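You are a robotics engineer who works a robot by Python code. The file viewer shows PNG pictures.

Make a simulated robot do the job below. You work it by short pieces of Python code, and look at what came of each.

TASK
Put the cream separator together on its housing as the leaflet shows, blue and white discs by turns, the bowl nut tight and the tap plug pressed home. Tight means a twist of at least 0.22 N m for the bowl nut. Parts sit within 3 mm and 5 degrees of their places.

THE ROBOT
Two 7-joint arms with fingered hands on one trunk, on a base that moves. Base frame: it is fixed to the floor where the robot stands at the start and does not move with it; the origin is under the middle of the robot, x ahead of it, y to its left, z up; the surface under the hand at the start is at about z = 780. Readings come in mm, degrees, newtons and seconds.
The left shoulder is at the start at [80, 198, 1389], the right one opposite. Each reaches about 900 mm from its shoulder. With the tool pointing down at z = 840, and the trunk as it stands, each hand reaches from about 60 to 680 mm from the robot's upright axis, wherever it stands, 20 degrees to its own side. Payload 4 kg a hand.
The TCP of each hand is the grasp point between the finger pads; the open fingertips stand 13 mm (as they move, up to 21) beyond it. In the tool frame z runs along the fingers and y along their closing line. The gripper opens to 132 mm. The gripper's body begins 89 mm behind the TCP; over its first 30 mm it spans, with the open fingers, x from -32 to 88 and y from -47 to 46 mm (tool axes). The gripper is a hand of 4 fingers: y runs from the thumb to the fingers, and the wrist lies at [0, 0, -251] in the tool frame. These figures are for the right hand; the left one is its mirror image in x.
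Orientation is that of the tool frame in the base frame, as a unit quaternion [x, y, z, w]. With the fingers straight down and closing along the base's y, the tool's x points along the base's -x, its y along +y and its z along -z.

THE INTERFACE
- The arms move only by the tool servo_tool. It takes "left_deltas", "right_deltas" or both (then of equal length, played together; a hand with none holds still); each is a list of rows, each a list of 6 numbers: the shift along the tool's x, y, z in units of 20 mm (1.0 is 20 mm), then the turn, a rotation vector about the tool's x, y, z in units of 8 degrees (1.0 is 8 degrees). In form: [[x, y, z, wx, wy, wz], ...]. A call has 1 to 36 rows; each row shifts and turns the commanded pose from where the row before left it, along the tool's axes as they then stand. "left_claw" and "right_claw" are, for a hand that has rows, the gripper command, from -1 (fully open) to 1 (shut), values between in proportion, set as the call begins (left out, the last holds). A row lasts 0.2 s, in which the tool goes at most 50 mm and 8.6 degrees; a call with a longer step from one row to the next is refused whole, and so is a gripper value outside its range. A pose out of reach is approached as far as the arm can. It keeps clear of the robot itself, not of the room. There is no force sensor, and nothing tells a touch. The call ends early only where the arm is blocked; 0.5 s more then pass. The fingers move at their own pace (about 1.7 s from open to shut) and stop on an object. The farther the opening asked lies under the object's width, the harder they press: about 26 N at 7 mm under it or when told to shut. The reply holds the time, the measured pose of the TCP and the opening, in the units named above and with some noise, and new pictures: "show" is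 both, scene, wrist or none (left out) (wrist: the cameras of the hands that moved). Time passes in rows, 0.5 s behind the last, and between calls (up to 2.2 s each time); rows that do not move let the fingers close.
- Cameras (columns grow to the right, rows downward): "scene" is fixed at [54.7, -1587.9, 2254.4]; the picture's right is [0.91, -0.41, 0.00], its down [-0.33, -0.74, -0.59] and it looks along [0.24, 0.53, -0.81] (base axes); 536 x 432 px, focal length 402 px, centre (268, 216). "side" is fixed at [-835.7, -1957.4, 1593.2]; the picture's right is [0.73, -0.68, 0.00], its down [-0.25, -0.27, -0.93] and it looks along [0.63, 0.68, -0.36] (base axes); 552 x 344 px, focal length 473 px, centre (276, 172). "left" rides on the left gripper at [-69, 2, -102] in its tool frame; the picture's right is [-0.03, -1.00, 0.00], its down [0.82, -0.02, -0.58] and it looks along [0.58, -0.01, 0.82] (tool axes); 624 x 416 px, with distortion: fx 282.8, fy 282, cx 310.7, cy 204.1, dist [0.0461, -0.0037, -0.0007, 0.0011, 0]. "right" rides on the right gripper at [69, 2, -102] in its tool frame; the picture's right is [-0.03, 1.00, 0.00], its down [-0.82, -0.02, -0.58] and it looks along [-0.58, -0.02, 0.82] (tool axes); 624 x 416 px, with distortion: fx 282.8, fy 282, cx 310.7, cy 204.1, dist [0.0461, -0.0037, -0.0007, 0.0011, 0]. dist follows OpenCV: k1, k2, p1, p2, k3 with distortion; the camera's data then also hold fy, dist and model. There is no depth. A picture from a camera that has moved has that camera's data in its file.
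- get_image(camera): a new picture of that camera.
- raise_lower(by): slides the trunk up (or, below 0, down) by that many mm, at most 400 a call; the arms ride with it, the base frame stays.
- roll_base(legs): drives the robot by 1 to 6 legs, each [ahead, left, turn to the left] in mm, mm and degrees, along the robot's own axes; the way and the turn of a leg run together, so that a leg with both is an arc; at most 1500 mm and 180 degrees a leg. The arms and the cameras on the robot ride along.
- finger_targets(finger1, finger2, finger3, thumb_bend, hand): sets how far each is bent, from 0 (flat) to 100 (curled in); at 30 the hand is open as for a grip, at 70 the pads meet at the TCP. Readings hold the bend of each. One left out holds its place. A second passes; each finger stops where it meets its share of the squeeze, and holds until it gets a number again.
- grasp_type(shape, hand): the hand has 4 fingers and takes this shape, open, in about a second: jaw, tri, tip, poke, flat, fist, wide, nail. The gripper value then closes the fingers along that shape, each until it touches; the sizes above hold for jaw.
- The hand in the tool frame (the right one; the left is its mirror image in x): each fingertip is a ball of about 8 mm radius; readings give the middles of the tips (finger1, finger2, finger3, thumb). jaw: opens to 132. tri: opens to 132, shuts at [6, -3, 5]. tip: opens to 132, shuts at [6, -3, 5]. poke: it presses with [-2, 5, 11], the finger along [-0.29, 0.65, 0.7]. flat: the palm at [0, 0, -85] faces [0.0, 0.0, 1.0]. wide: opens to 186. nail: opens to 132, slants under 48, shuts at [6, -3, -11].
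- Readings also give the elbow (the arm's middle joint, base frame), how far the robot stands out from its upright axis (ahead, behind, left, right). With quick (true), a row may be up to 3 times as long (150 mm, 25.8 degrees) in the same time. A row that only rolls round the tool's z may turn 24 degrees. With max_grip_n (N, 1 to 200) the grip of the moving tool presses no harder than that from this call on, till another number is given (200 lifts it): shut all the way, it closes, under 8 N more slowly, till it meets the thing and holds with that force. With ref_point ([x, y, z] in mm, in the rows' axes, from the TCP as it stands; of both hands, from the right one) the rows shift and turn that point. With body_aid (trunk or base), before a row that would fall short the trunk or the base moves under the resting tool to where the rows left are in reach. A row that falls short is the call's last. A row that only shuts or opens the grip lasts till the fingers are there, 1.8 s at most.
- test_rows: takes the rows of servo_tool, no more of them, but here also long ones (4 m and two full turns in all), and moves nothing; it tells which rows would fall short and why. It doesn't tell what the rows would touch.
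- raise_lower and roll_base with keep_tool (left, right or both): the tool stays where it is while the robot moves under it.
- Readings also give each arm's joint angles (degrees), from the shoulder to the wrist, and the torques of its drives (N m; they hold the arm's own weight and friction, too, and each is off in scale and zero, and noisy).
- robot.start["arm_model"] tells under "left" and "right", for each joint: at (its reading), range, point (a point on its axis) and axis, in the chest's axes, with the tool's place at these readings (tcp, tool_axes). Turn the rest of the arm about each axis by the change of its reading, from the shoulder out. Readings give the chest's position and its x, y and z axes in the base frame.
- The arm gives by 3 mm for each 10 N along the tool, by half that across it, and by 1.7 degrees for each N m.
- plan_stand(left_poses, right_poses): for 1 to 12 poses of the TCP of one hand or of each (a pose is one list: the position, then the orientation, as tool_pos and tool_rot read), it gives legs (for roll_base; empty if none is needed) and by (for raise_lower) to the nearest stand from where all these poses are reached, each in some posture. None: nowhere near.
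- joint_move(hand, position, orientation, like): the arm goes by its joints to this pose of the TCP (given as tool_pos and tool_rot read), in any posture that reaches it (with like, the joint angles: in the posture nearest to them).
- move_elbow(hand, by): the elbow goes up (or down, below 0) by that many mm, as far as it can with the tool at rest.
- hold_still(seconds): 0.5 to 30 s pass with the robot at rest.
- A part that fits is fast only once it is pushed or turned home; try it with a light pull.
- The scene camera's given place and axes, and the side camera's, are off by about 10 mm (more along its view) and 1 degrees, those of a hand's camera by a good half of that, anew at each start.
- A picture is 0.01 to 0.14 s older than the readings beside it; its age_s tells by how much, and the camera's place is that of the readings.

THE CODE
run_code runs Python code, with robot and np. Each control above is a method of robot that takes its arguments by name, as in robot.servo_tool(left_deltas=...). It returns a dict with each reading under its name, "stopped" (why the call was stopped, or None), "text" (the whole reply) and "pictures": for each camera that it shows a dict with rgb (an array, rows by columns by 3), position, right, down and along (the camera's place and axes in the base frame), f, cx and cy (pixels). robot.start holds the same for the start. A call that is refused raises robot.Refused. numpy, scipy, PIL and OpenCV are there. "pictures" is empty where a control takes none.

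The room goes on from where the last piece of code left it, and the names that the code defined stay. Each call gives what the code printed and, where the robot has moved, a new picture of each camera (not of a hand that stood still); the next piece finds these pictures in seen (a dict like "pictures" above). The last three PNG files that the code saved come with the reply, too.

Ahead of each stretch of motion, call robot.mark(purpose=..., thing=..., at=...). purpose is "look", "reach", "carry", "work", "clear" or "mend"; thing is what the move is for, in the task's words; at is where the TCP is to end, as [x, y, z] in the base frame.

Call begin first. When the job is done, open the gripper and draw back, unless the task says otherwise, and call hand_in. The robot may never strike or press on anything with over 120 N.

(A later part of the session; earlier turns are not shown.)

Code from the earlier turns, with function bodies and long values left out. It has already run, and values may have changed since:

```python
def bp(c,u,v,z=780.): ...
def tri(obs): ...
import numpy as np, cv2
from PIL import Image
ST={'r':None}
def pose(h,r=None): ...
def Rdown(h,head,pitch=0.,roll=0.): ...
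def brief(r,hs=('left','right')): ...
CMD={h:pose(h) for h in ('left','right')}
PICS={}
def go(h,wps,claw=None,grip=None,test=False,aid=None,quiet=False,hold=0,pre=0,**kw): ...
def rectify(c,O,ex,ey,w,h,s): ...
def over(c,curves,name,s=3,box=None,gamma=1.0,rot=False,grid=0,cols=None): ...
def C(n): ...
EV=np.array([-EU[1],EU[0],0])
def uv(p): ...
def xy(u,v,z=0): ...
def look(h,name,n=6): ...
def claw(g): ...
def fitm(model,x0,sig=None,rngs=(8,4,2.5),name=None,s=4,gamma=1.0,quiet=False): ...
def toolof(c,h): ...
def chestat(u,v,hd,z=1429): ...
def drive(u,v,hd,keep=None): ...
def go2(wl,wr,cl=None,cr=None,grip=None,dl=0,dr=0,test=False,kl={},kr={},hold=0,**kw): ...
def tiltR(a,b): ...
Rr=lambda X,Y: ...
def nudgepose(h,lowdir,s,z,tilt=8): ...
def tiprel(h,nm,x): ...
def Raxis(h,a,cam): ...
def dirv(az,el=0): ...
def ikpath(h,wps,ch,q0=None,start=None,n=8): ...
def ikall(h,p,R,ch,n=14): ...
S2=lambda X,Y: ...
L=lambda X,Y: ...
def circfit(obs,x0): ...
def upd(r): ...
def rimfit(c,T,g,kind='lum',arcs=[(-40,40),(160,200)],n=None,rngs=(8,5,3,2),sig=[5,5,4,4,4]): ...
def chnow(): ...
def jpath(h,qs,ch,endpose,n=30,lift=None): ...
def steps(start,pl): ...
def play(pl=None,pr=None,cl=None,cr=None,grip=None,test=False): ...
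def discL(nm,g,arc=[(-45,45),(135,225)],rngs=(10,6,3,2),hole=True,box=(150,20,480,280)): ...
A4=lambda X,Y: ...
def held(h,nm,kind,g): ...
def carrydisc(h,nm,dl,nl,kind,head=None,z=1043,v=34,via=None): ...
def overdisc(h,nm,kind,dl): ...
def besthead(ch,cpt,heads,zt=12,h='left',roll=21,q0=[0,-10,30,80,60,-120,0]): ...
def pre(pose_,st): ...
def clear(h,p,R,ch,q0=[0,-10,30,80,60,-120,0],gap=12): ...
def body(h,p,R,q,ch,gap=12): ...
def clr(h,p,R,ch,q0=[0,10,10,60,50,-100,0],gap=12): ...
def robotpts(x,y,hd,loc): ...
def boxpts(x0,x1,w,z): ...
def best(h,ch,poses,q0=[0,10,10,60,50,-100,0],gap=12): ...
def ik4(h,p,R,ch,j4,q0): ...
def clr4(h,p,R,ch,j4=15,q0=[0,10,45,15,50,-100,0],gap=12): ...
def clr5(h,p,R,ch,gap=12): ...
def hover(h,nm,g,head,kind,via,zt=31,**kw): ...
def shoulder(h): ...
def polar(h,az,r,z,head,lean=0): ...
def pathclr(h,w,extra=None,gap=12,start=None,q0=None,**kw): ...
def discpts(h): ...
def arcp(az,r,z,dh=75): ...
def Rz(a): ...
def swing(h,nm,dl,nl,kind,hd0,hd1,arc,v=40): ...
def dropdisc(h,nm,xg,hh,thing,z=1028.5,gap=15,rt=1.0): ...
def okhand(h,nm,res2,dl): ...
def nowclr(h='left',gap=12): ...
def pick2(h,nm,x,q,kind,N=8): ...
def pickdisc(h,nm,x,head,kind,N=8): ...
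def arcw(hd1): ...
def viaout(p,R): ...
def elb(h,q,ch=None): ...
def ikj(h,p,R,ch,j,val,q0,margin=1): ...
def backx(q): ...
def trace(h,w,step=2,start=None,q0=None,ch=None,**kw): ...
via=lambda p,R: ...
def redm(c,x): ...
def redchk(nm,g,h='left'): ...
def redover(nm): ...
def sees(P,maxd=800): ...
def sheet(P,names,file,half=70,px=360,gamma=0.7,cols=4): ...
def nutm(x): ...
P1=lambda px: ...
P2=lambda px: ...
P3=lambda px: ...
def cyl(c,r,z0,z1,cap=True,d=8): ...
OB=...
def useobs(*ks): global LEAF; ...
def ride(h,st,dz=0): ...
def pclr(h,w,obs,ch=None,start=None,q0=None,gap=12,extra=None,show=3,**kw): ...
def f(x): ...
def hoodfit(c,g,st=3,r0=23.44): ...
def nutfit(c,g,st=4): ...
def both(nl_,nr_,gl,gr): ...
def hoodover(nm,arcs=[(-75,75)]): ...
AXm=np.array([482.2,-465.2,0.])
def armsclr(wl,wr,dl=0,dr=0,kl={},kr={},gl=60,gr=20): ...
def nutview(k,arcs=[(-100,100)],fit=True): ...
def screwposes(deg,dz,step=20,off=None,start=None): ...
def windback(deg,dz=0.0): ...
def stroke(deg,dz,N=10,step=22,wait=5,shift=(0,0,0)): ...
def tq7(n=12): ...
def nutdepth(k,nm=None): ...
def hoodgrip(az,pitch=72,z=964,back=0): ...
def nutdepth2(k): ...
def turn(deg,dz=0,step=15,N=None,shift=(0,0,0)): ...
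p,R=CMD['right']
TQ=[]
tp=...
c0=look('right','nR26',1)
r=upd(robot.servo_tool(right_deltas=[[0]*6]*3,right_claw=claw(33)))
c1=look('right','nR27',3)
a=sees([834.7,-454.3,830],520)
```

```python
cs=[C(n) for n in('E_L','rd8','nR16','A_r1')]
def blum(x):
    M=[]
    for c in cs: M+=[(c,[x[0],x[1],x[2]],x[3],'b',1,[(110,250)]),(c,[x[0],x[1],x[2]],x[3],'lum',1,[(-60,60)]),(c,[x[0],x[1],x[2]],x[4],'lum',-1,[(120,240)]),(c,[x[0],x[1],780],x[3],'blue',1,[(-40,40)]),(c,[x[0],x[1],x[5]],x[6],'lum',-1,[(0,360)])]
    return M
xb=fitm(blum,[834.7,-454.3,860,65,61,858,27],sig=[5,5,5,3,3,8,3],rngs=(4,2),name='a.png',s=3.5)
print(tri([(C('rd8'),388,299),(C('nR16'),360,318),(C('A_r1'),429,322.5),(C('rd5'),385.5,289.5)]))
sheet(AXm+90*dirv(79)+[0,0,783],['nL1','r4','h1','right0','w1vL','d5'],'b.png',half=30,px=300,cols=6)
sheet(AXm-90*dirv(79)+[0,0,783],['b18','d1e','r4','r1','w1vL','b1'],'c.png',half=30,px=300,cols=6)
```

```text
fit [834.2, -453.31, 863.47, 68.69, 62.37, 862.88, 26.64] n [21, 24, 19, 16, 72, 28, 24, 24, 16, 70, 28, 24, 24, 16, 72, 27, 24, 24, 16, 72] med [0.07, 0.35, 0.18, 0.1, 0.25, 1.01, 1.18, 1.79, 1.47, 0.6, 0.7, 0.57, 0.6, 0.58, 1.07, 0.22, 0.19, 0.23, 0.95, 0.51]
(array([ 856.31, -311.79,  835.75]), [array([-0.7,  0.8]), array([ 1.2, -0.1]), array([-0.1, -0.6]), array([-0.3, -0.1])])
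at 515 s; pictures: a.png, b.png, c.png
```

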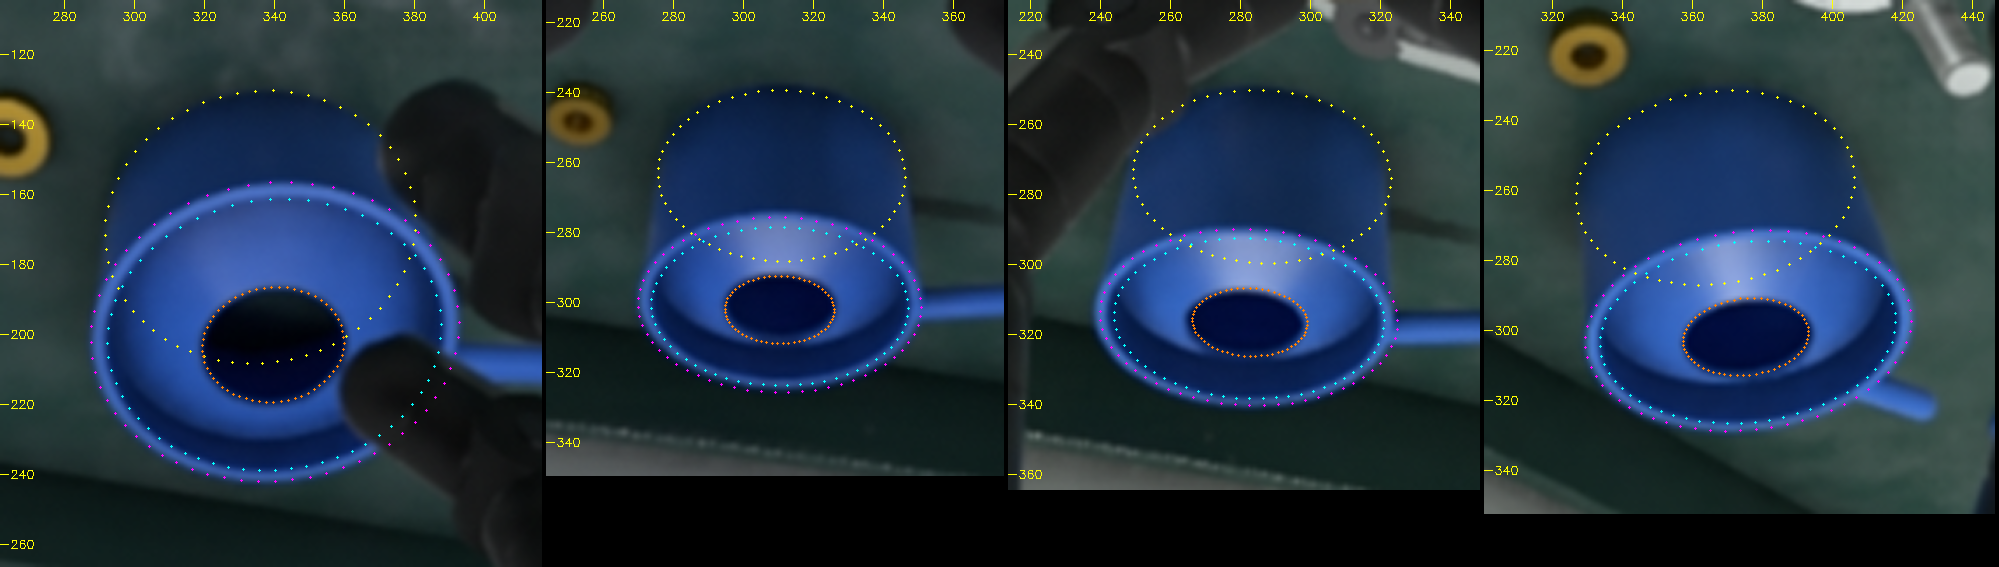

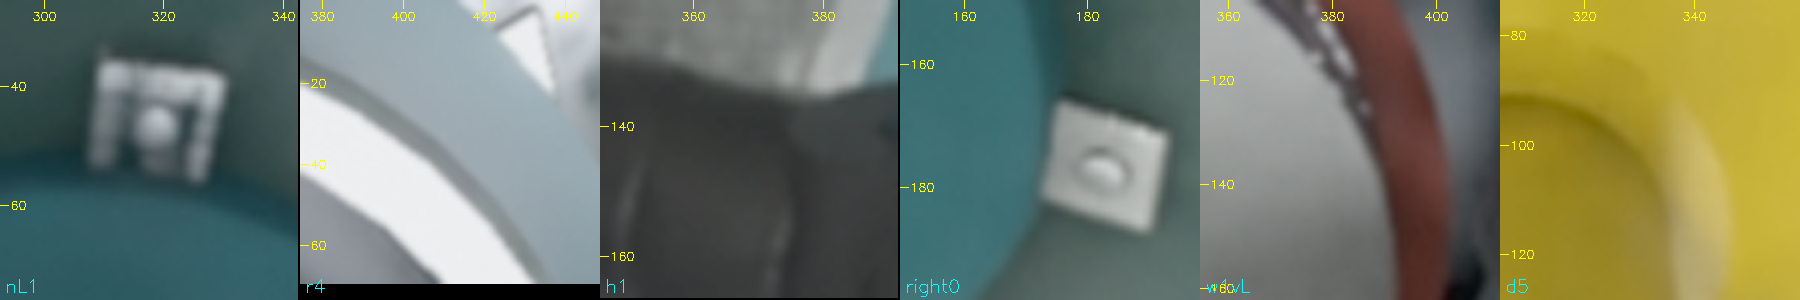

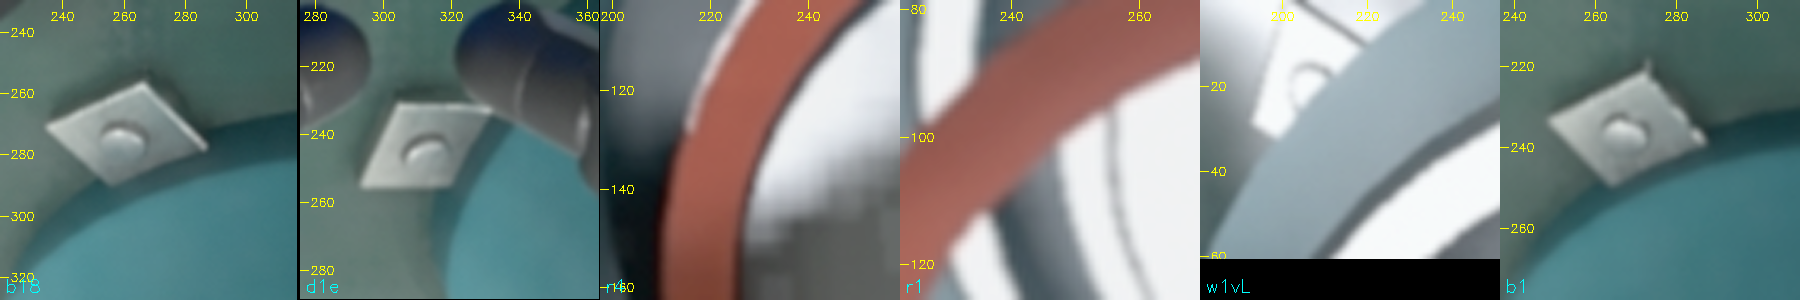

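```python
A_=[bp(C('nL1'),309.5,36,783),bp(C('nL1'),330,38.3,783),bp(C('right0'),193,171,783),bp(C('right0'),189.7,187.3,783)]
B_=[bp(C('b18'),235,271,783),bp(C('b18'),266,256.3,783),bp(C('b1'),248.5,233.3,783),bp(C('b1'),272.5,221.3,783)]
print(np.round(A_,1),np.round(B_,1));d=np.mean(A_,0)-np.mean(B_,0);print('tabs az',np.degrees(np.arctan2(d[1],d[0])),(np.mean(A_,0)+np.mean(B_,0))/2)
# leaflet board plane
O=xy(818,546,1041);ey=(xy(669,546,783)-O);H_=np.linalg.norm(ey);ey/=H_;ex=-EV
ims=[]
for n in('leaf1','leaf2','wm1'):
    im=rectify(C(n),O+ex*200+ey*170,ex,ey,240,140,4);ims.append(np.asarray(im))
Image.fromarray(np.vstack(ims)).save('a.png')
print(sees(O+ex*370+ey*265,450))
```

```text
[[ 489.9 -357.8  783. ]
 [ 512.8 -361.2  783. ]
 [ 489.4 -355.7  783. ]
 [ 514.2 -360.2  783. ]] [[ 474.9 -572.1  783. ]
 [ 452.  -568.4  783. ]
 [ 474.  -573.5  783. ]
 [ 451.  -569.5  783. ]]
tabs az 79.69468274136203 [ 482.27 -464.79  783.  ]
[(227, 'wm12', array([109., 205.])), (227, 'wm13', array([104., 206.])), (236, 'wm14', array([132., 190.])), (239, 'wm1', array([125., 189.])), (312, 'leaf1', array([213.,  74.])), (334, 'wf13', array([246., 368.])), (335, 'wf12', array([247., 366.])), (339, 'wf14', array([258., 345.])), (343, 'wf1', array([249., 345.])), (365, 'rd1', array([ 17., 334.])), (403, 'leaf2', array([ 52., 110.]))]
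at 515 s; pictures: a.png
```

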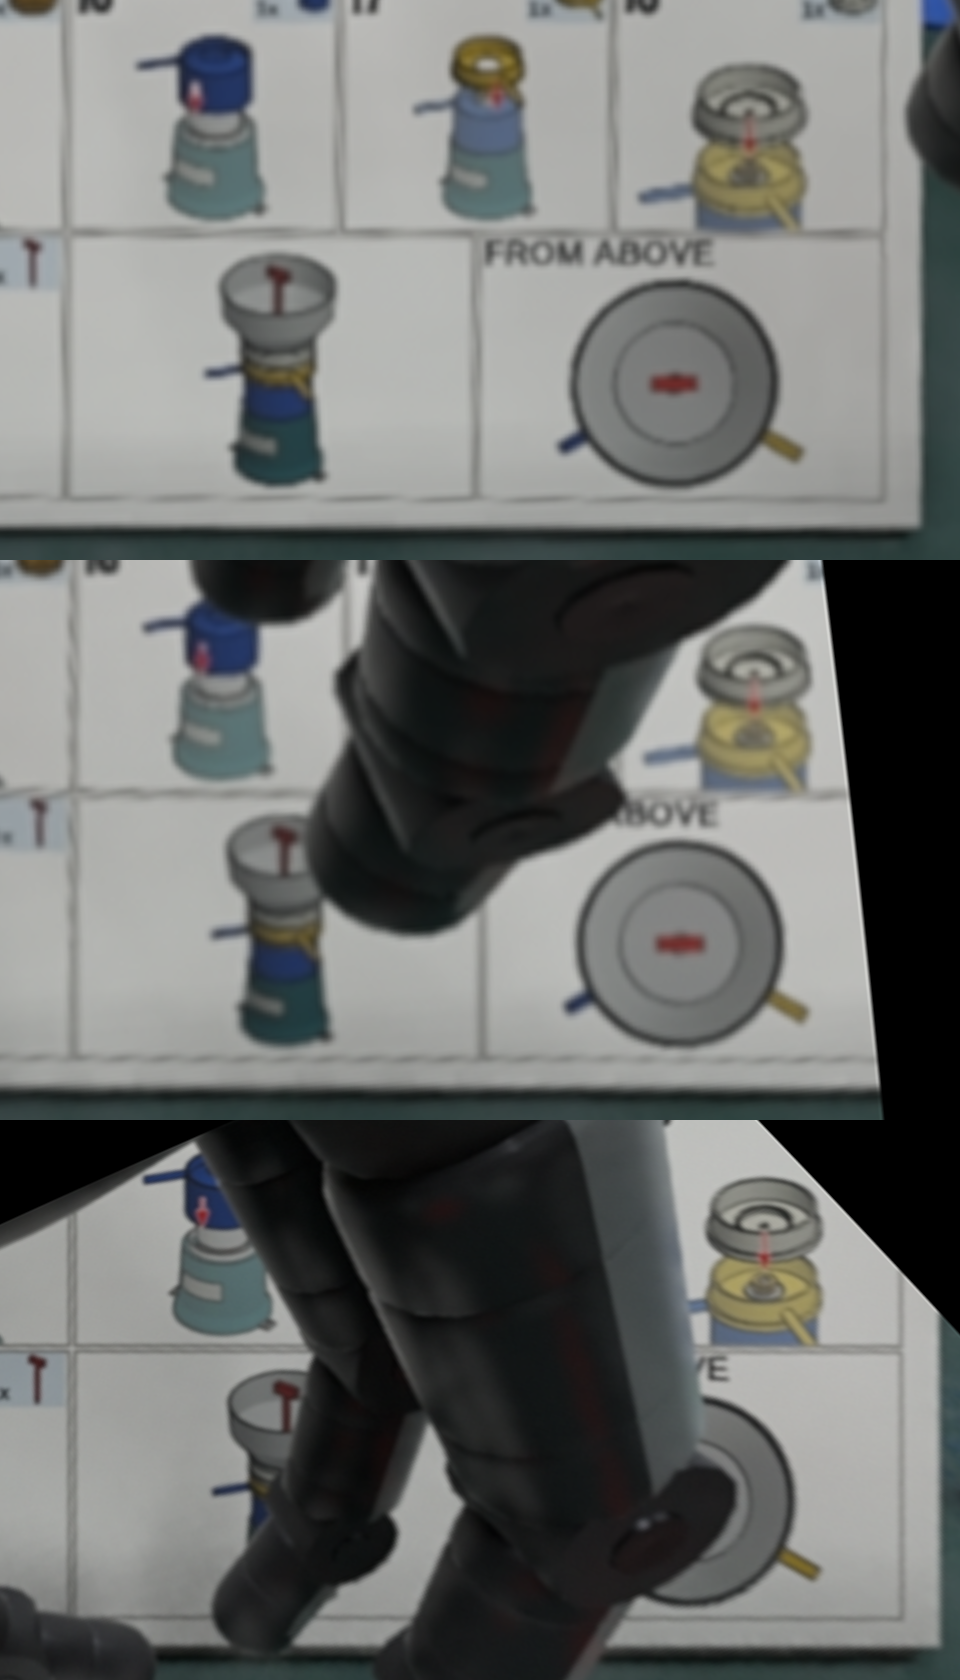

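```python
BLUE=np.array([834.2,-453.3,780.]);FL=np.array([1010,298,780.])
OB['housing']=np.vstack([cyl(AXm,84,780,922),cyl(AXm,62,922,933),cyl(AXm,46,933,980),cyl(AXm,24,980,1019),cyl(AXm,17,1019,1032)])
for st in [(355,70,-15),(360,50,-15),(360,30,-12),(365,60,-10),(350,80,-20),(370,40,-10)]:
  for cz in (1410,1430):
    ch=chestat(*st,z=cz);useobs('leaf','wall');o=[]
    for hd in(-10,35,80,125):
        a=clr('left',FL+[0,0,14],Rdown('left',hd),ch,[40,10,60,20,30,-100,0],75);o.append('%d: %.0f(%d)'%(hd,a[0],a[1]))
    q=a[2];useobs('housing','chamber','wall')
    b=clr('right',BLUE+[0,0,66],Rdown('right',-99),ch,[10,10,60,30,40,-110,0],160)
    print(st,cz,'L',o,np.round(q),'R %.0f(%d)'%b[:2],np.round(b[2]))
```

```text
(355, 70, -15) 1410 L ['-10: 8(4)', '35: 10(4)', '80: 11(4)', '125: 13(4)'] [ 43.  34.  20.  12.  22. -78.  40.] R 84(9) [  0.  38.  19.  17.  26. -88.   8.]
(355, 70, -15) 1430 L ['-10: 19(4)', '35: 20(4)', '80: 21(4)', '125: 22(4)'] [ 43.  43.   4.  15.  20. -73.  38.] R 84(9) [  0.  44.   8.  17.  24. -83.   6.]
(360, 50, -15) 1410 L ['-10: 11(4)', '35: 12(4)', '80: 14(4)', '125: 15(4)'] [ 46.  37.  16.  13.  22. -77.  37.] R 84(9) [ -1.  32.  25.  18.  27. -90.  11.]
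(360, 50, -15) 1430 L ['-10: 26(4)', '35: 26(4)', '80: 25(9)', '125: 26(4)'] [ 46.  53. -11.  18.  19. -71.  35.] R 84(9) [ -1.  37.  17.  18.  25. -85.   9.]
(360, 30, -12) 1410 L ['-10: 22(4)', '35: 22(4)', '80: 22(4)', '125: 22(4)'] [ 43.  55. -11.  19.  20. -73.  35.] R 84(9) [ -0.  25.  33.  19.  28. -92.  14.]
(360, 30, -12) 1430 L ['-10: -106(4)', '35: -106(4)', '80: -106(4)', '125: -106(4)'] [ 43.  54. -12.  19.  19. -69.  34.] R 84(9) [ -0.  28.  27.  19.  26. -88.  12.]
(365, 60, -10) 1410 L ['-10: 10(4)', '35: 11(4)', '80: 13(4)', '125: 14(4)'] [ 38.  37.  16.  12.  22. -78.  40.] R 84(9) [  5.  23.  35.  20.  28. -93.  10.]
(365, 60, -10) 1430 L ['-10: 24(4)', '35: 24(4)', '80: 24(4)', '125: 24(4)'] [ 38.  51.  -8.  18.  20. -71.  38.] R 84(9) [  5.  26.  29.  19.  26. -89.   9.]
(350, 80, -20) 1410 L ['-10: 6(4)', '35: 8(4)', '80: 9(4)', '125: 12(4)'] [ 49.  29.  26.  12.  22. -79.  40.] R -102(9) [ -4.  61. -12.  19.  23. -80.   5.]
(350, 80, -20) 1430 L ['-10: 16(4)', '35: 17(4)', '80: 18(4)', '125: 19(4)'] [ 49.  36.  14.  13.  21. -75.  38.] R -107(9) [ -4.  59. -12.  19.  21. -76.   4.]
(370, 40, -10) 1410 L ['-10: 13(4)', '35: 14(4)', '80: 15(4)', '125: 17(4)'] [ 40.  41.  11.  13.  21. -77.  37.] R 84(9) [  3.  19.  39.  21.  28. -94.  13.]
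(370, 40, -10) 1430 L ['-10: -102(4)', '35: -102(4)', '80: -102(4)', '125: -102(4)'] [ 40.  53. -12.  19.  19. -70.  35.] R 84(9) [  3.  22.  34.  19.  26. -89.  11.]
at 515 s; pictures: none, as the robot has not moved
```

```python
stD=(357,62,-15);chD=chestat(*stD,z=1428)
RF=Rdown('left',60);RB=Rdown('right',-99)
pl_=pre((xy(885,-30,1005),Rdown('left',20)),stD);pr_=pre((xy(800,-200,1075),RB),stD);print(pl_[0],pr_[0],uv(pl_[0]),uv(pr_[0]))
p,R=CMD['left']
wl=[(p-R.apply([0,0,1])*105,R,25),(pl_[0],pl_[1],35)]
wr=[(CMD['right'][0]+[0,0,40],CMD['right'][1],15),(pr_[0],pr_[1],25)]
ql=pclr('left',wl,('housing','leaf'),gap=110,blend=50,show=2)
qr=pclr('right',wr,('housing',),gap=40,blend=20,show=2)
print(armsclr(wl,wr,2,0,dict(blend=50),dict(blend=20),110,40))
for hd in(35,60,80):
    RF=Rdown('left',hd)
    wl2=[(xy(950,110,950),RF),(xy(950,330,900),RF,40),(FL+[0,0,95],RF,35),(FL+[0,0,60],RF,18),(FL+[0,0,16],RF,10)]
    q=pclr('left',wl2,('leaf','wall'),chD,(xy(885,-30,1005),Rdown('left',20)),ql,gap=66,blend=70,show=3 if hd==60 else 0)
```

```text
[ 637.4  -301.99 1005.  ] [ 535.66 -462.53 1075.  ] [ 683.31 -174.82 1005.  ] [ 614.07 -351.82 1075.  ]
0 [ 481. -456.  979.] [ -28.  -25.   32.   81.   74.  -46. -147.] clr 9(9)  
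2 [ 477. -409.  994.] [ -22.  -31.   31.   91.   77.  -54. -145.] clr 30(9)  
4 [ 489. -369. 1005.] [ -18.  -35.   29.  103.   67.  -56. -126.] clr 47(9)  
6 [ 510. -353. 1007.] [-21. -37.  32. 107.  48. -59. -96.] clr 43(9)  
8 [ 531. -344. 1007.] [-24. -35.  36. 107.  35. -70. -68.] clr 39(9)  
10 [ 553. -335. 1006.] [-26. -30.  41. 102.  31. -86. -43.] clr 42(9)  
12 [ 574. -327. 1006.] [ -25.  -23.   46.   94.   33. -103.  -23.] clr 56(9)  
14 [ 596. -318. 1006.] [ -24.  -15.   49.   83.   39. -119.   -4.] clr 79(9)  
16 [ 617. -310. 1005.] [ -21.   -5.   52.   68.   48. -133.   14.] clr 105(9)  
18 [ 635. -303. 1005.] [ -19.    5.   51.   55.   55. -141.   28.] clr 122(9)  
19 [ 637. -302. 1005.] [ -18.    7.   51.   53.   56. -143.   30.] clr 125(9)  
left rows 20 min clr 9 at 0
0 [ 480. -465. 1043.] [  -5.  -33.   92.   53.   58. -146.  109.] clr 7(9)  
2 [ 484. -465. 1067.] [  -6.  -30.   92.   54.   66. -155.  113.] clr 24(9)  
4 [ 496. -464. 1073.] [  -6.  -26.   91.   51.   68. -157.  101.] clr 28(9)  
6 [ 510. -464. 1074.] [  -7.  -22.   90.   48.   66. -155.   85.] clr 28(9)  
8 [ 524. -463. 1075.] [  -7.  -18.   89.   45.   65. -154.   69.] clr 29(9)  
10 [ 534. -463. 1075.] [  -8.  -15.   87.   43.   65. -153.   57.] clr 30(9)  
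11 [ 536. -463. 1075.] [  -8.  -15.   86.   43.   65. -153.   55.] clr 31(9)  
right rows 12 min clr 7 at 0
[22. 30. 42. 58. 61. 70. 68. 59. 51. 45. 42. 42. 44. 47. 47. 47. 46. 43. 46. 54. 57. 56.]
left rows 21 min clr 13 at 20
0 [ 867. -192. 1002.] [ -17.    7.   48.   53.   52. -138.   28.] clr 83(9)  
3 [ 915. -127.  974.] [  -8.    6.   45.   53.   48. -132.   34.] clr 55(9)  
6 [963. -24. 939.] [   6.    6.   41.   52.   43. -124.   33.] clr 76(9) back 27 
9 [985.  88. 913.] [  20.    7.   35.   54.   41. -120.   17.] clr 63(4) back 20 
12 [1000.  195.  892.] [  33.   15.   26.   53.   38. -114.    1.] clr 51(4) back 31 
15 [1009.  285.  871.] [  43.   26.   14.   47.   33. -106.  -13.] clr 45(4) back 48 
18 [1010.  298.  827.] [ 44.  34.   6.  37.  27. -92. -21.] clr 23(4) back 61 
21 [1010.  298.  796.] [ 44.  43.  -3.  26.  22. -79. -26.] clr 15(4) back 77 
left rows 22 min clr 15 at 21
left rows 24 min clr 14 at 23
at 515 s; pictures: none, as the robot has not moved
```

```python
wl=[(p-R.apply([0,0,1])*115,R,25),(np.array([545,-315,1008.]),Rdown('left',-35,38),35),(pl_[0],pl_[1],35)]
ql=pclr('left',wl,('housing','leaf'),gap=110,blend=50,show=0);print(armsclr(wl,wr,2,0,dict(blend=50),dict(blend=20),110,40))
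if go2(wl,wr,dl=2,test=True,kl=dict(blend=50),kr=dict(blend=20)):
    robot.mark(purpose='clear',thing='hood and bowl nut',at=[float(v) for v in pl_[0]])
    r=go2(wl,wr,cl=claw(104),cr=claw(60),dl=2,kl=dict(blend=50),kr=dict(blend=20))
    if r['stopped'] is None:
        look('right','bowlR',3)
        robot.mark(purpose='reach',thing='float and blue cover',at=[1010.,298.,796.])
        r=upd(robot.raise_lower(by=float(r['trunk travel left (down, up)'][1])))
        for h in('left','right'): CMD[h]=pose(h)
        r=drive(*stD);print(uv(np.array(r['robot x, y, heading'][:2]+[0])),r['chest position'],r['trunk travel left (down, up)'])
```

```text
left rows 21 min clr 9 at 0
[22. 30. 42. 58. 61. 65. 79. 76. 71. 67. 63. 61. 56. 50. 50. 50. 40. 34. 34. 41. 52. 57. 56.]
23 every row is in reach
left fingertips at the last pose, as now bent (base frame): [[644.0, -355.0, 998.0], [681.0, -349.0, 998.0], [628.0, -238.0, 999.0], [602.0, -266.0, 996.0]]
right fingertips at the last pose, as now bent (base frame): [[564.0, -446.0, 1069.0], [561.0, -482.0, 1070.0], [511.0, -479.0, 1070.0], [514.0, -442.0, 1070.0]]
rows 23 [array([ 1.1 , -1.21, -0.  ]), array([ 3.24, -0.97,  0.1 ])]
t 519.7 stopped None base [121.4, -157.1, -20.8]
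 left pos [ 638.5 -303.2 1005. ] z-axis [-0.0, 0.002, -1.0] gap 105.2 bend [38.0, 38.0, 38.0, 38.0] J [-18.4, -0.4, 71.4, 29.4, 44.0, -125.2, 18.5]
   tq [-0.33, 11.44, 11.97, 7.01, 0.29, 0.12, 0.03]
 right pos [ 538.9 -463.5 1075.1] z-axis [-0.001, -0.001, -1.0] gap 59.7 bend [52.0, 52.0, 52.0, 52.0] J [-8.2, -13.8, 80.3, 49.1, 66.2, -155.1, 57.5]
   tq [-0.93, 10.65, 10.9, 6.65, 0.18, -0.08, -0.03]
leg [161.6065259241312, 233.25973786199816, -5.199999999999999]
t 523.0 stopped None base [369.0, -2.1, -26.3]
 left pos [ 867.6 -193.  1009.4] z-axis [-0.002, -0.0, -1.0] gap 105.2 bend [38.0, 38.0, 38.0, 38.0] J [-18.4, -0.5, 72.0, 29.2, 43.9, -125.2, 18.4]
   tq [-1.16, 11.82, 11.99, 6.8, 0.36, 0.07, 0.05]
 right pos [ 752.9 -342.2 1079.7] z-axis [-0.004, 0.002, -1.0] gap 59.7 bend [52.0, 52.0, 52.0, 52.0] J [-8.2, -13.8, 81.0, 48.3, 66.2, -155.2, 57.5]
   tq [-0.62, 9.88, 11.39, 7.06, 0.13, -0.19, -0.02]
wanted [362.27  -7.26] -26.0
[362.62  68.35   0.  ] [369.5, -1.6, 1428.5] [-838.0, 2.0]
at 523 s; pictures: scene, right, left, side
```

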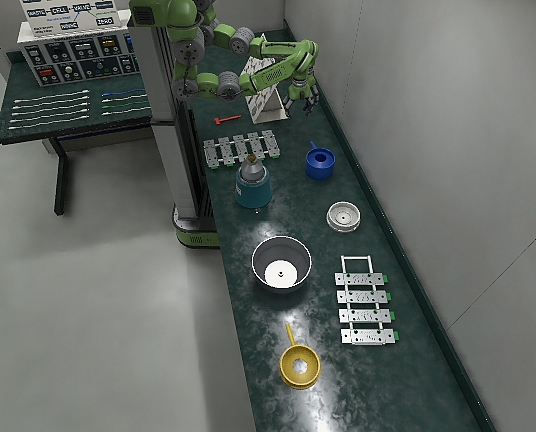

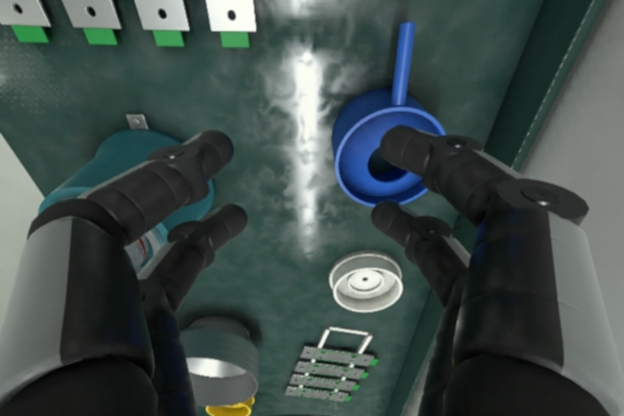

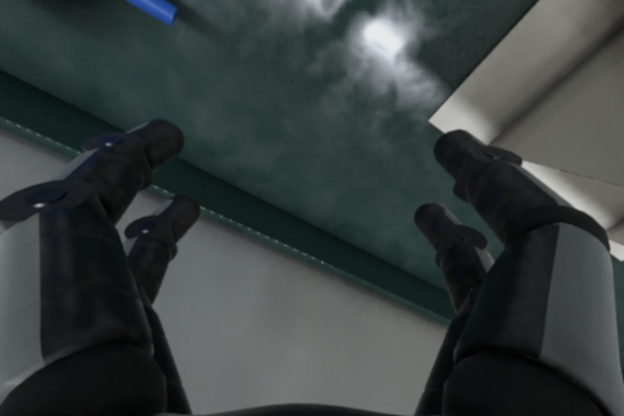

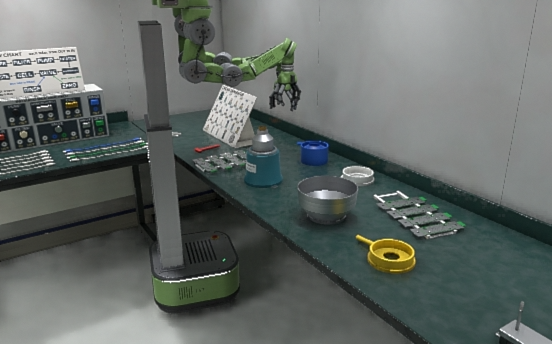

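```python
look('right','D_R',4)
RF=Rdown('left',60)
wl=[(xy(950,110,955),RF),(xy(950,330,905),RF,40),(FL+[0,0,100],RF,35),(FL+[0,0,65],RF,18)]
wr=[(BLUE+[0,10,170],RB,30),(BLUE+[0,0,120],RB,18)]
q=pclr('left',wl,('leaf','wall'),gap=70,blend=70,show=4);q=pclr('right',wr,('blue','housing','wall'),gap=186,blend=40,show=4)
print(armsclr(wl,wr,0,2,dict(blend=70),dict(blend=40),100,186).min())
if go2(wl,wr,dr=2,test=True,kl=dict(blend=70),kr=dict(blend=40)):
    r=upd(robot.grasp_type(shape='wide',hand='right'));print(r['right_fingertips'],r['right_finger_gap'])
    r=go2(wl,wr,cl=claw(72),dr=2,kl=dict(blend=70),kr=dict(blend=40));useobs('leaf');print(nowclr('left',72),r['chest position'])
    cL=look('left','fl1',3);cR=look('right','bc1',3)
```

```text
0 [ 872. -187. 1007.] [ -17.   -0.   71.   29.   44. -125.   19.] clr 79(9)  
4 [934. -96. 967.] [  -4.   -1.   68.   28.   39. -117.   30.] clr 53(9)  
8 [978.  51. 926.] [  15.   -3.   63.   30.   36. -111.   17.] clr 81(9) back -6 
12 [1000.  194.  897.] [  33.    6.   44.   39.   35. -110.   -1.] clr 65(4) back 11 
16 [1010.  297.  856.] [  44.   23.   20.   40.   31. -100.  -17.] clr 38(4) back 43 
17 [1010.  298.  845.] [ 44.  25.  18.  39.  30. -98. -18.] clr 32(4) back 46 
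left rows 18 min clr 32 at 17
0 [ 758. -348. 1071.] [  -8.  -12.   79.   47.   63. -151.   53.] clr 175(9)  
4 [ 808. -411.  991.] [  -3.    8.   57.   35.   43. -124.   29.] clr 116(9)  
8 [ 834. -451.  910.] [  -0.   26.   33.   25.   32. -102.   15.] clr 48(9)  
9 [ 834. -453.  900.] [   0.   28.   30.   26.   31. -101.   14.] clr 40(9)  
right rows 10 min clr 40 at 9
61.0
18 every row is in reach
left fingertips at the last pose, as now bent (base frame): [[1052.0, 252.0, 841.0], [1071.0, 283.0, 840.0], [966.0, 344.0, 841.0], [949.0, 312.0, 840.0]]
right fingertips at the last pose, as now bent (base frame): [[874.0, -442.0, 897.0], [868.0, -478.0, 897.0], [793.0, -466.0, 896.0], [799.0, -430.0, 896.0]]
[[18.1, 101.6, -12.1], [-18.3, 103.1, -12.2], [-18.2, -100.9, -11.5], [18.7, -98.0, -9.8]] 161.6
rows 18 [array([ 0.2, -1. ,  1.1]), array([-1.8, -0.7,  2.4])]
t 528.6 stopped None base [368.9, -2.1, -26.3]
 left pos [1010.2  297.   846.1] z-axis [0.001, 0.003, -1.0] gap 72.7 bend [48.0, 48.0, 48.0, 48.0] J [43.9, 20.3, 34.7, 22.6, 27.5, -92.3, -20.4]
   tq [-0.55, 14.4, 11.46, 6.25, 0.28, 0.04, 0.02]
 right pos [ 832.4 -454.   902.4] z-axis [-0.003, 0.0, -1.0] gap 184.9 bend [3.0, 2.0, 3.0, 0.0] J [0.5, 27.6, 25.6, 34.5, 33.6, -106.2, 16.2]
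   tq [-0.18, 16.9, 10.65, 7.13, 0.07, -0.13, -0.08]
(np.float64(39.921838500219565), np.float64(4.0)) [370.4, -0.6, 1424.2]
at 529 s; pictures: scene, right, left, side
```

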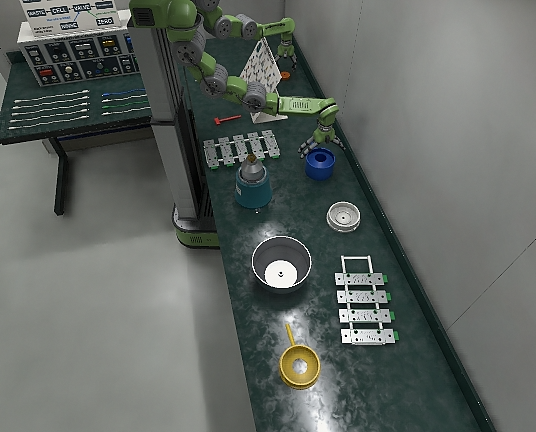

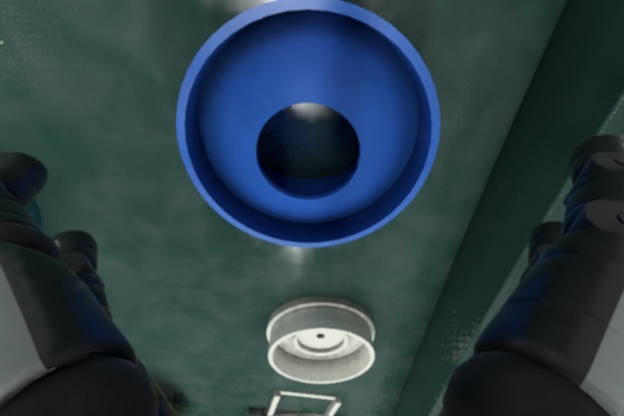

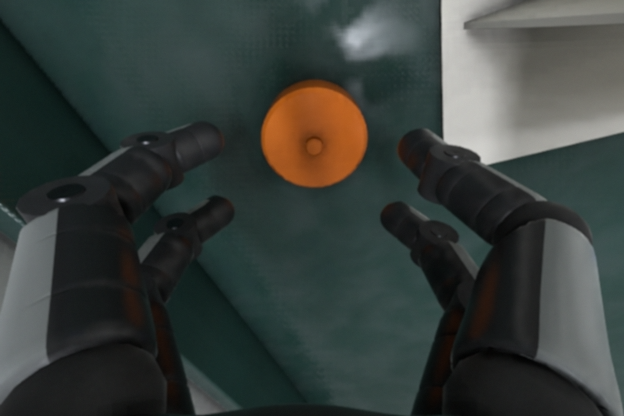

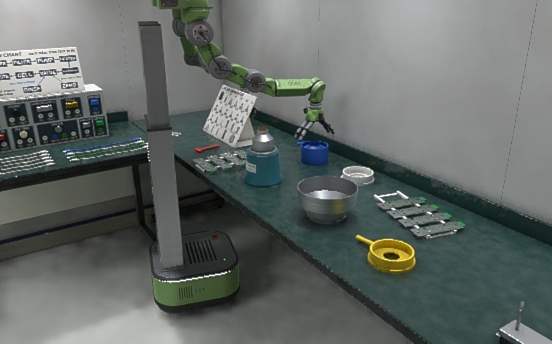

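```python
xf=fitm(lambda x:[(cL,[x[0],x[1],x[2]],x[3],'or',1,[(80,280)]),(cL,[x[0],x[1],x[2]],x[3],'r',1,[(-45,45)]),(cL,[x[0],x[1],780],x[3],'or',1,[(-40,40)])],[1009,300,797,29],sig=[5,5,5,3],rngs=(6,3,2),name='a.png',s=6,gamma=0.7)
xb=fitm(lambda x:[(cR,[x[0],x[1],x[2]],x[3],'blue',1,[(35,325)]),(cR,[x[0],x[1],x[2]],x[4],'b',-1,[(0,360)]),(cR,[x[0],x[1],x[5]],x[6],'blue',-1,[(0,360)])],[834.2,-453.3,863,68.5,63,862,27],sig=[5,5,1,3,3,3,3],rngs=(5,3,2))
a=sees([786,-764,800],430);print([(k[0],k[1]) for k in a])
sheet([786,-764,800],[k[1] for k in a[:12]],'b.png',half=85,px=400)
```

```text
fit [1007.7, 298.18, 795.76, 30.22] n [40, 18, 16] med [0.1, 0.11, 0.06]
fit [832.79, -455.78, 862.95, 68.19, 63.84, 863.69, 27.76] n [58, 72, 72] med [0.12, 0.15, 0.19]
[(202, 'b2b3'), (204, 'b2b2'), (212, 'b2b'), (213, 'b2b4'), (222, 'b2a'), (291, 'w1m'), (397, 'A_r1'), (400, 'nu5'), (429, 'bc1')]
at 529 s; pictures: a.png, b.png
```

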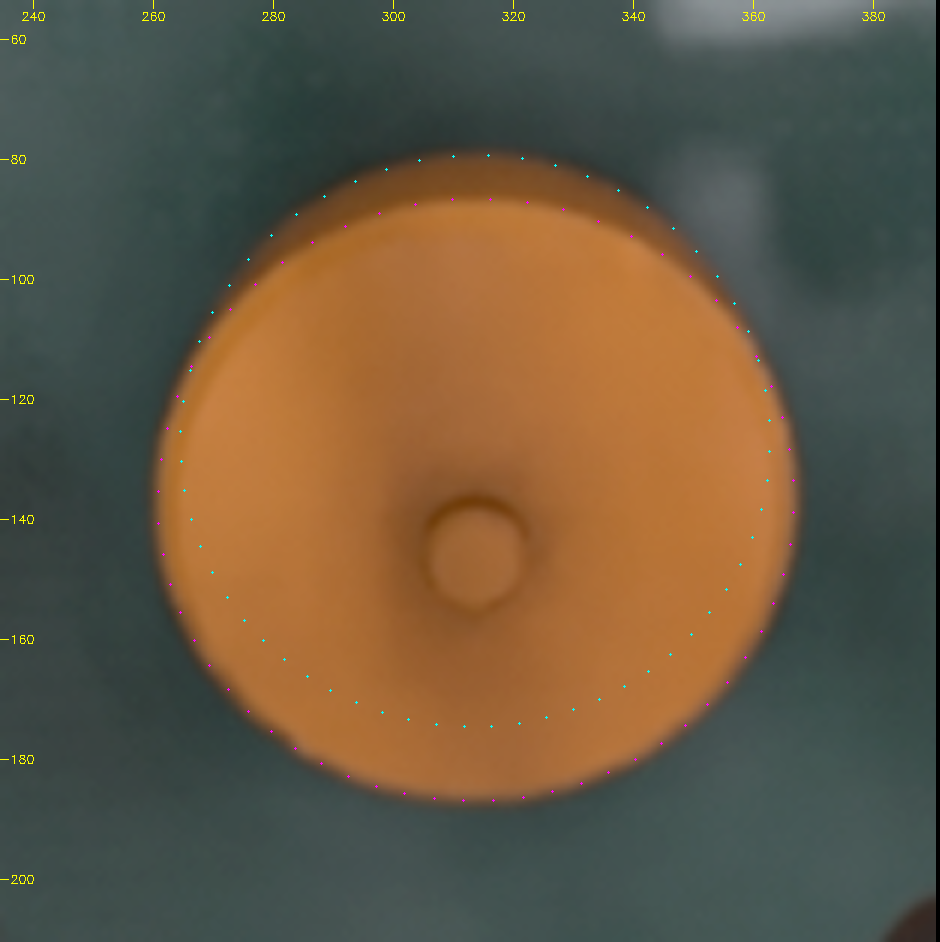

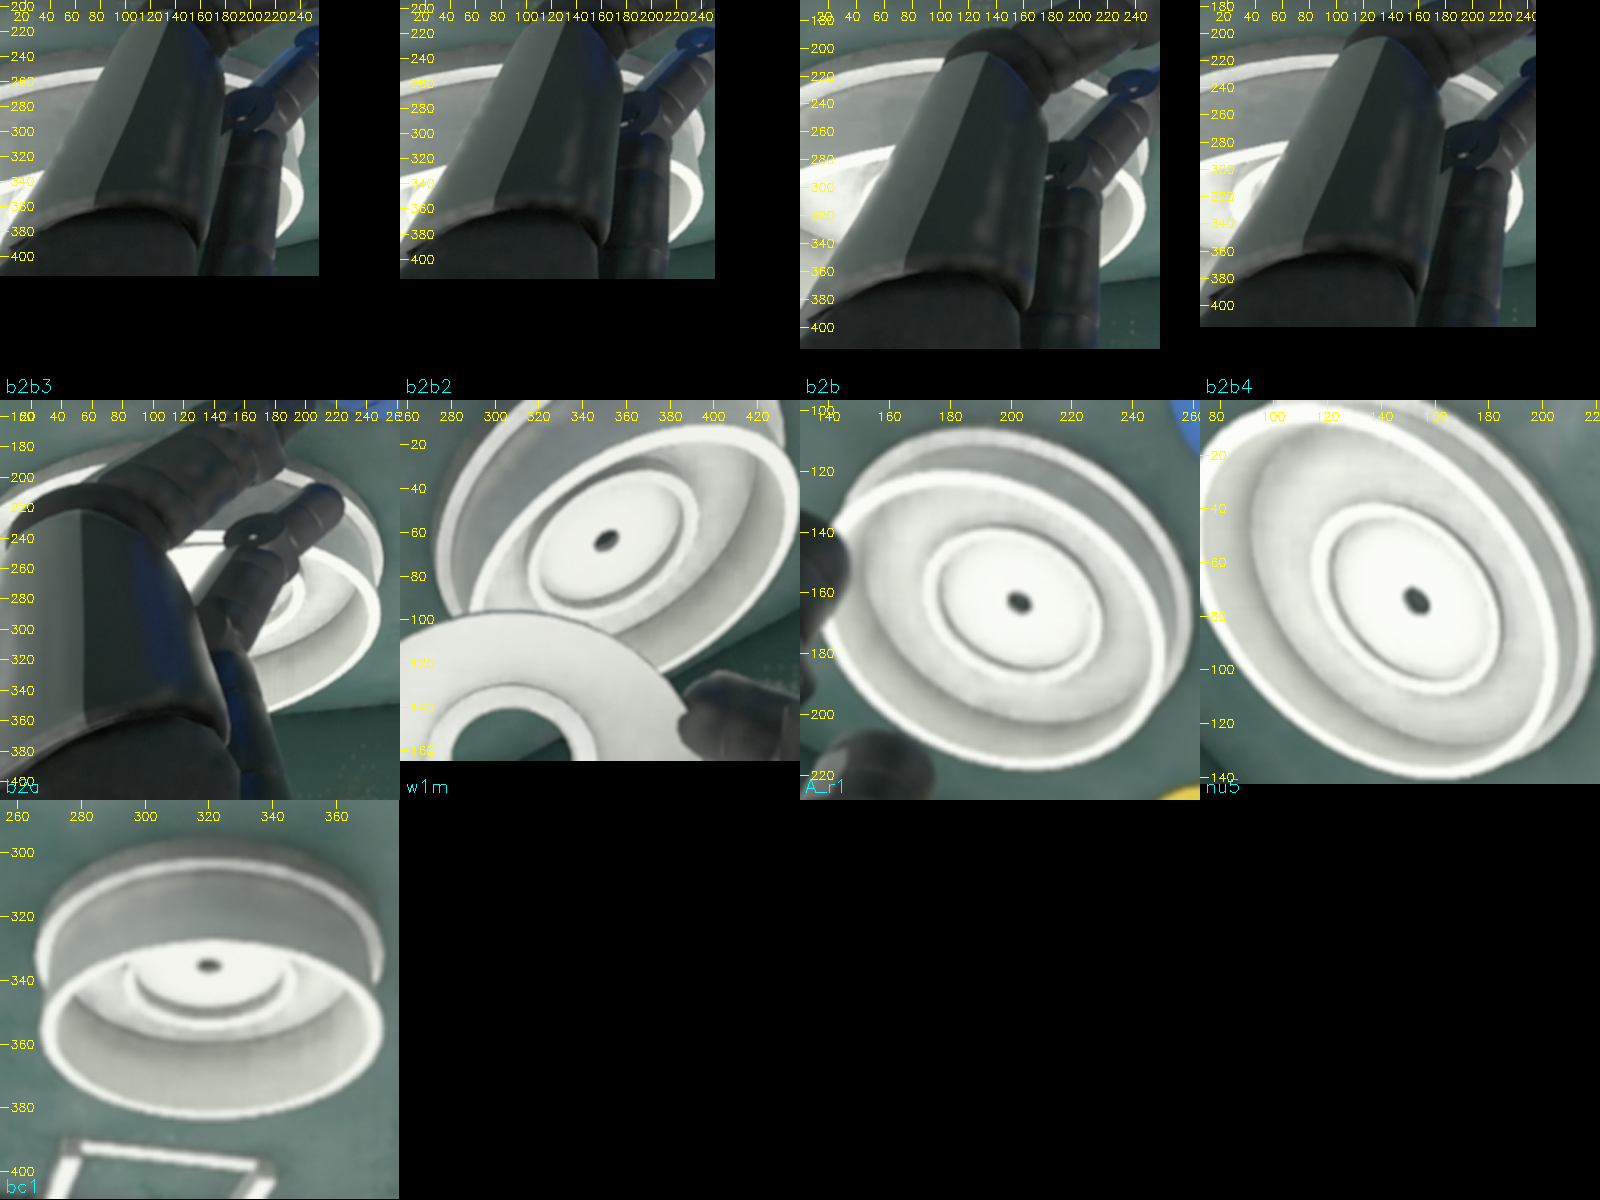

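```python
TL=toolof(PICS['fl1'],'left');TR=toolof(PICS['bc1'],'right')
dL=np.array([xf[0],xf[1],796.3])-TL[0];dR=np.array([xb[0],xb[1],843])-TR[0];print(dL,dR)
pL,RL_=CMD['left'];pR,RR_=CMD['right']
wl=[(pL+[dL[0],dL[1],-20],RL_,15),(pL+dL,RL_,9)];wr=[(pR+[dR[0],dR[1],-25],RR_,18),(pR+dR,RR_,12)]
q=pclr('left',wl,('leaf',),gap=66,blend=8,show=2)
if go2(wl,wr,test=True,kl=dict(blend=8),kr=dict(blend=8)):
    r=go2(wl,wr,cl=claw(66),cr=-0.72,kl=dict(blend=8),kr=dict(blend=8));useobs('leaf');print(nowclr('left',66),r['chest position'],r['right_fingertips'])
    cL=look('left','fl2',3);cR=look('right','bc2',3);TL=toolof(PICS['fl2'],'left');TR=toolof(PICS['bc2'],'right')
def flfit(c,g,st=3): return fitm(lambda x:[(c,x[:3],30.22,'or',1,[(75,105),(150,210),(255,285)],tiltR(*x[3:])),(c,x[:3],30.22,'r',1,[(-30,30)],tiltR(*x[3:]))],list(g)+[0,0],sig=[4,4,3,st,st],rngs=(6,3,2))
def bcfit(c,g,st=3): return fitm(lambda x:[(c,x[:3],68.19,'blue',1,[(125,235)],tiltR(*x[3:])),(c,x[:3],63.84,'b',-1,[(40,320)],tiltR(*x[3:])),(c,x[:3]+tiltR(*x[3:]).apply([0,0,0.7]),27.76,'blue',-1,[(0,360)],tiltR(*x[3:]))],list(g)+[0,0],sig=[4,4,3,st,st],rngs=(6,3,2))
x1=flfit(cL,xf[:3],1);x2=bcfit(cR,xb[:3],1);print(TL[1].inv().apply(x1[:3]-TL[0]),TR[1].inv().apply(x2[:3]-TR[0]))
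```

```text
[ -1.66   1.32 -49.7 ] [ -0.39  -0.78 -56.42]
0 [1009.  299.  837.] [ 44.  22.  32.  22.  27. -90. -21.] clr 35(4) back 40 
2 [1008.  299.  817.] [ 44.  26.  25.  21.  25. -86. -23.] clr 22(4) back 47 
4 [1008.  299.  802.] [ 44.  30.  19.  20.  23. -82. -25.] clr 15(4) back 54 
5 [1008.  299.  795.] [ 44.  32.  17.  19.  23. -80. -25.] clr 12(4) back 58 
left rows 6 min clr 12 at 5
6 every row is in reach
left fingertips at the last pose, as now bent (base frame): [[1037.0, 261.0, 792.0], [1055.0, 292.0, 792.0], [979.0, 336.0, 791.0], [961.0, 305.0, 790.0]]
right fingertips at the last pose, as now bent (base frame): [[936.0, -453.0, 857.0], [931.0, -489.0, 858.0], [730.0, -457.0, 857.0], [737.0, -421.0, 859.0]]
rows 6 [array([ 0.16, -0.92,  1.5 ]), array([0.69, 0.58, 0.82])]
t 530.3 stopped None base [368.9, -2.1, -26.3]
 left pos [1008.5  298.4  796.8] z-axis [0.0, 0.0, -1.0] gap 65.6 bend [50.0, 50.0, 50.0, 50.0] J [44.1, 32.1, 17.6, 16.9, 22.1, -78.4, -26.0]
   tq [-0.69, 15.25, 10.64, 5.81, 0.31, 0.02, 0.06]
 right pos [ 834.5 -453.5  844.4] z-axis [-0.003, 0.0, -1.0] gap 156.8 bend [18.0, 17.0, 17.0, 11.0] J [0.5, 37.6, 11.4, 25.9, 26.3, -89.2, 8.8]
   tq [-0.19, 17.18, 10.3, 7.05, -0.02, -0.05, -0.11]
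(np.float64(14.237602955370313), np.float64(4.0)) [370.0, -0.5, 1427.0] [[17.9, 86.7, -2.8], [-18.1, 88.5, -3.2], [-18.3, -87.7, -3.3], [19.5, -87.7, -3.6]]
fit [1007.84, 298.17, 795.03, -0.19, 0.17] n [24, 12] med [0.07, 0.06]
fit [833.43, -453.51, 864.63, 0.18, 0.1] n [22, 55, 67] med [0.08, 0.13, 0.52]
[-0.34 -0.27  0.6 ] [ -0.48  -0.88 -21.61]
at 530 s; pictures: scene, right, left, side
```

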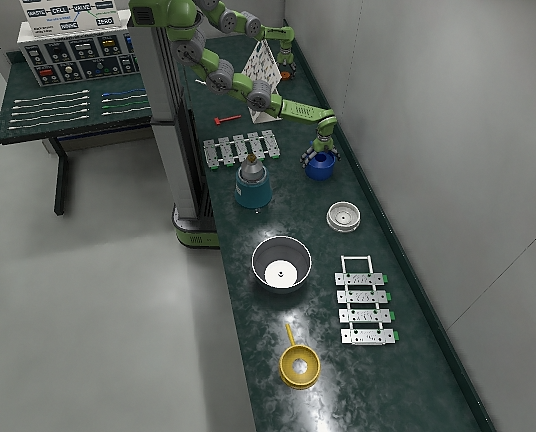

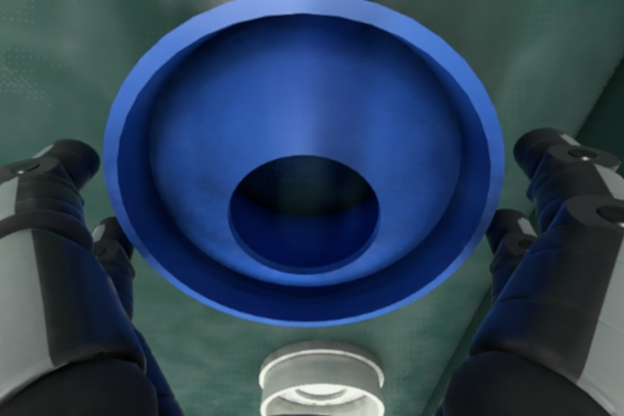

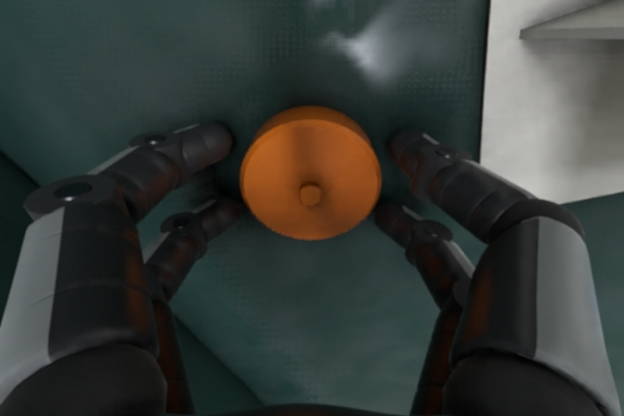

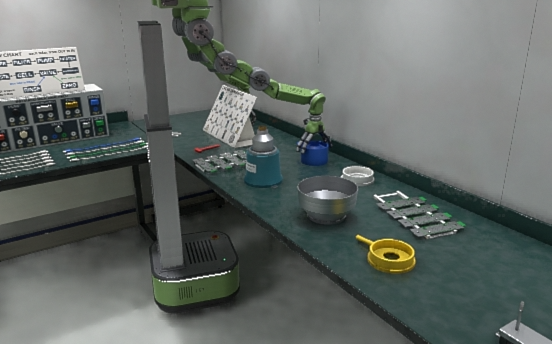

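```python
pl=[(CMD['left'][0]-[0,0,1.6],CMD['left'][1])]*7;pr=[CMD['right']]*7
r=play(pl,pr,cl=claw(42),cr=-0.30,grip=11)
def both2(nl_,nr_,gl,gr):
    cL=look('left',nl_,3);cR=look('right',nr_,3);TL=toolof(PICS[nl_],'left');TR=toolof(PICS[nr_],'right')
    x1=flfit(cL,TL[0]+TL[1].apply(gl));x2=bcfit(cR,TR[0]+TR[1].apply(gr));a=TL[1].inv().apply(x1[:3]-TL[0]);b=TR[1].inv().apply(x2[:3]-TR[0]);print(a,b)
    print(ST['r']['left_fingertips'],ST['r']['right_fingertips']);return x1,x2,a,b
x1,x2,a,b=both2('fl3','bc3',[0,0,-1],[0,0,-21.6])
if abs(a[2]+1)<2.5 and abs(b[2]+21.6)<3:
    robot.mark(purpose='carry',thing='blue cover and float',at=[482.,-465.,982.])
    r=go2([(CMD['left'][0]+[0,0,20],RL_,9)],[(CMD['right'][0]+[0,0,20],RR_,9)])
    x1,x2,a,b=both2('fl4','bc4',a,b)
```

```text
t 531.7 stopped None base [368.9, -2.1, -26.3]
 left pos [1008.   297.6  794.9] z-axis [0.0, 0.0, -1.0] gap 46.8 bend [57.0, 58.0, 57.0, 55.0] J [44.0, 32.9, 16.4, 16.7, 21.8, -77.6, -26.1]
   tq [-0.63, 15.61, 10.88, 5.52, 0.26, 0.09, -0.03]
 right pos [ 834.9 -455.5  845.2] z-axis [0.001, -0.002, -1.0] gap 128.0 bend [31.0, 31.0, 30.0, 31.0] J [0.6, 37.2, 11.8, 26.2, 26.4, -89.4, 8.9]
   tq [-0.87, 15.39, 9.36, 6.08, 0.06, 0.04, 0.01]
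[array([-0.34, -1.72,  1.2 ]), array([ 1.09, -1.42,  1.62])]
fit [1008.46, 298.61, 797.23, -0.33, 0.22] n [24, 12] med [0.09, 0.03]
fit [833.83, -453.41, 864.39, 0.26, 0.05] n [22, 49, 67] med [0.09, 0.15, 0.54]
[ 0.47  0.19 -1.92] [  0.09  -0.37 -20.11]
[[-18.1, 30.0, 3.9], [17.5, 28.7, 3.3], [17.2, -28.5, 4.0], [-18.9, -30.6, 5.0]] [[18.1, 73.3, 3.6], [-17.9, 72.5, 4.3], [-17.5, -73.9, 3.8], [18.4, -74.9, 3.5]]
rows 3 [array([ 0.26, -2.52,  1.  ]), array([ 0.79, -0.42,  1.62])]
t 532.8 stopped None base [368.9, -2.1, -26.3]
 left pos [1008.6  296.8  814.7] z-axis [0.001, 0.003, -1.0] gap 46.8 bend [57.0, 58.0, 57.0, 55.0] J [44.0, 26.8, 25.5, 18.4, 24.0, -83.3, -24.1]
   tq [-0.81, 15.54, 10.55, 5.47, 0.22, 0.19, 0.06]
 right pos [ 834.6 -454.5  865.2] z-axis [-0.003, -0.003, -1.0] gap 128.0 bend [31.0, 31.0, 30.0, 31.0] J [0.6, 32.8, 17.9, 28.9, 28.7, -95.2, 11.2]
   tq [-0.43, 18.87, 11.16, 6.68, 0.13, -0.23, 0.02]
fit [1009.65, 298.39, 816.73, -0.01, 0.25] n [24, 12] med [0.1, 0.05]
fit [833.63, -454.18, 883.04, 0.44, 0.19] n [22, 48, 68] med [0.11, 0.15, 0.48]
[ 0.64  0.19 -1.61] [  0.1   -0.36 -19.78]
[[-18.1, 30.0, 3.9], [17.5, 28.7, 3.3], [17.2, -28.5, 4.0], [-18.9, -30.6, 5.0]] [[17.7, 71.6, 4.1], [-17.9, 72.5, 4.3], [-17.5, -73.9, 3.8], [18.4, -74.9, 3.5]]
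at 533 s; pictures: scene, right, left, side
```

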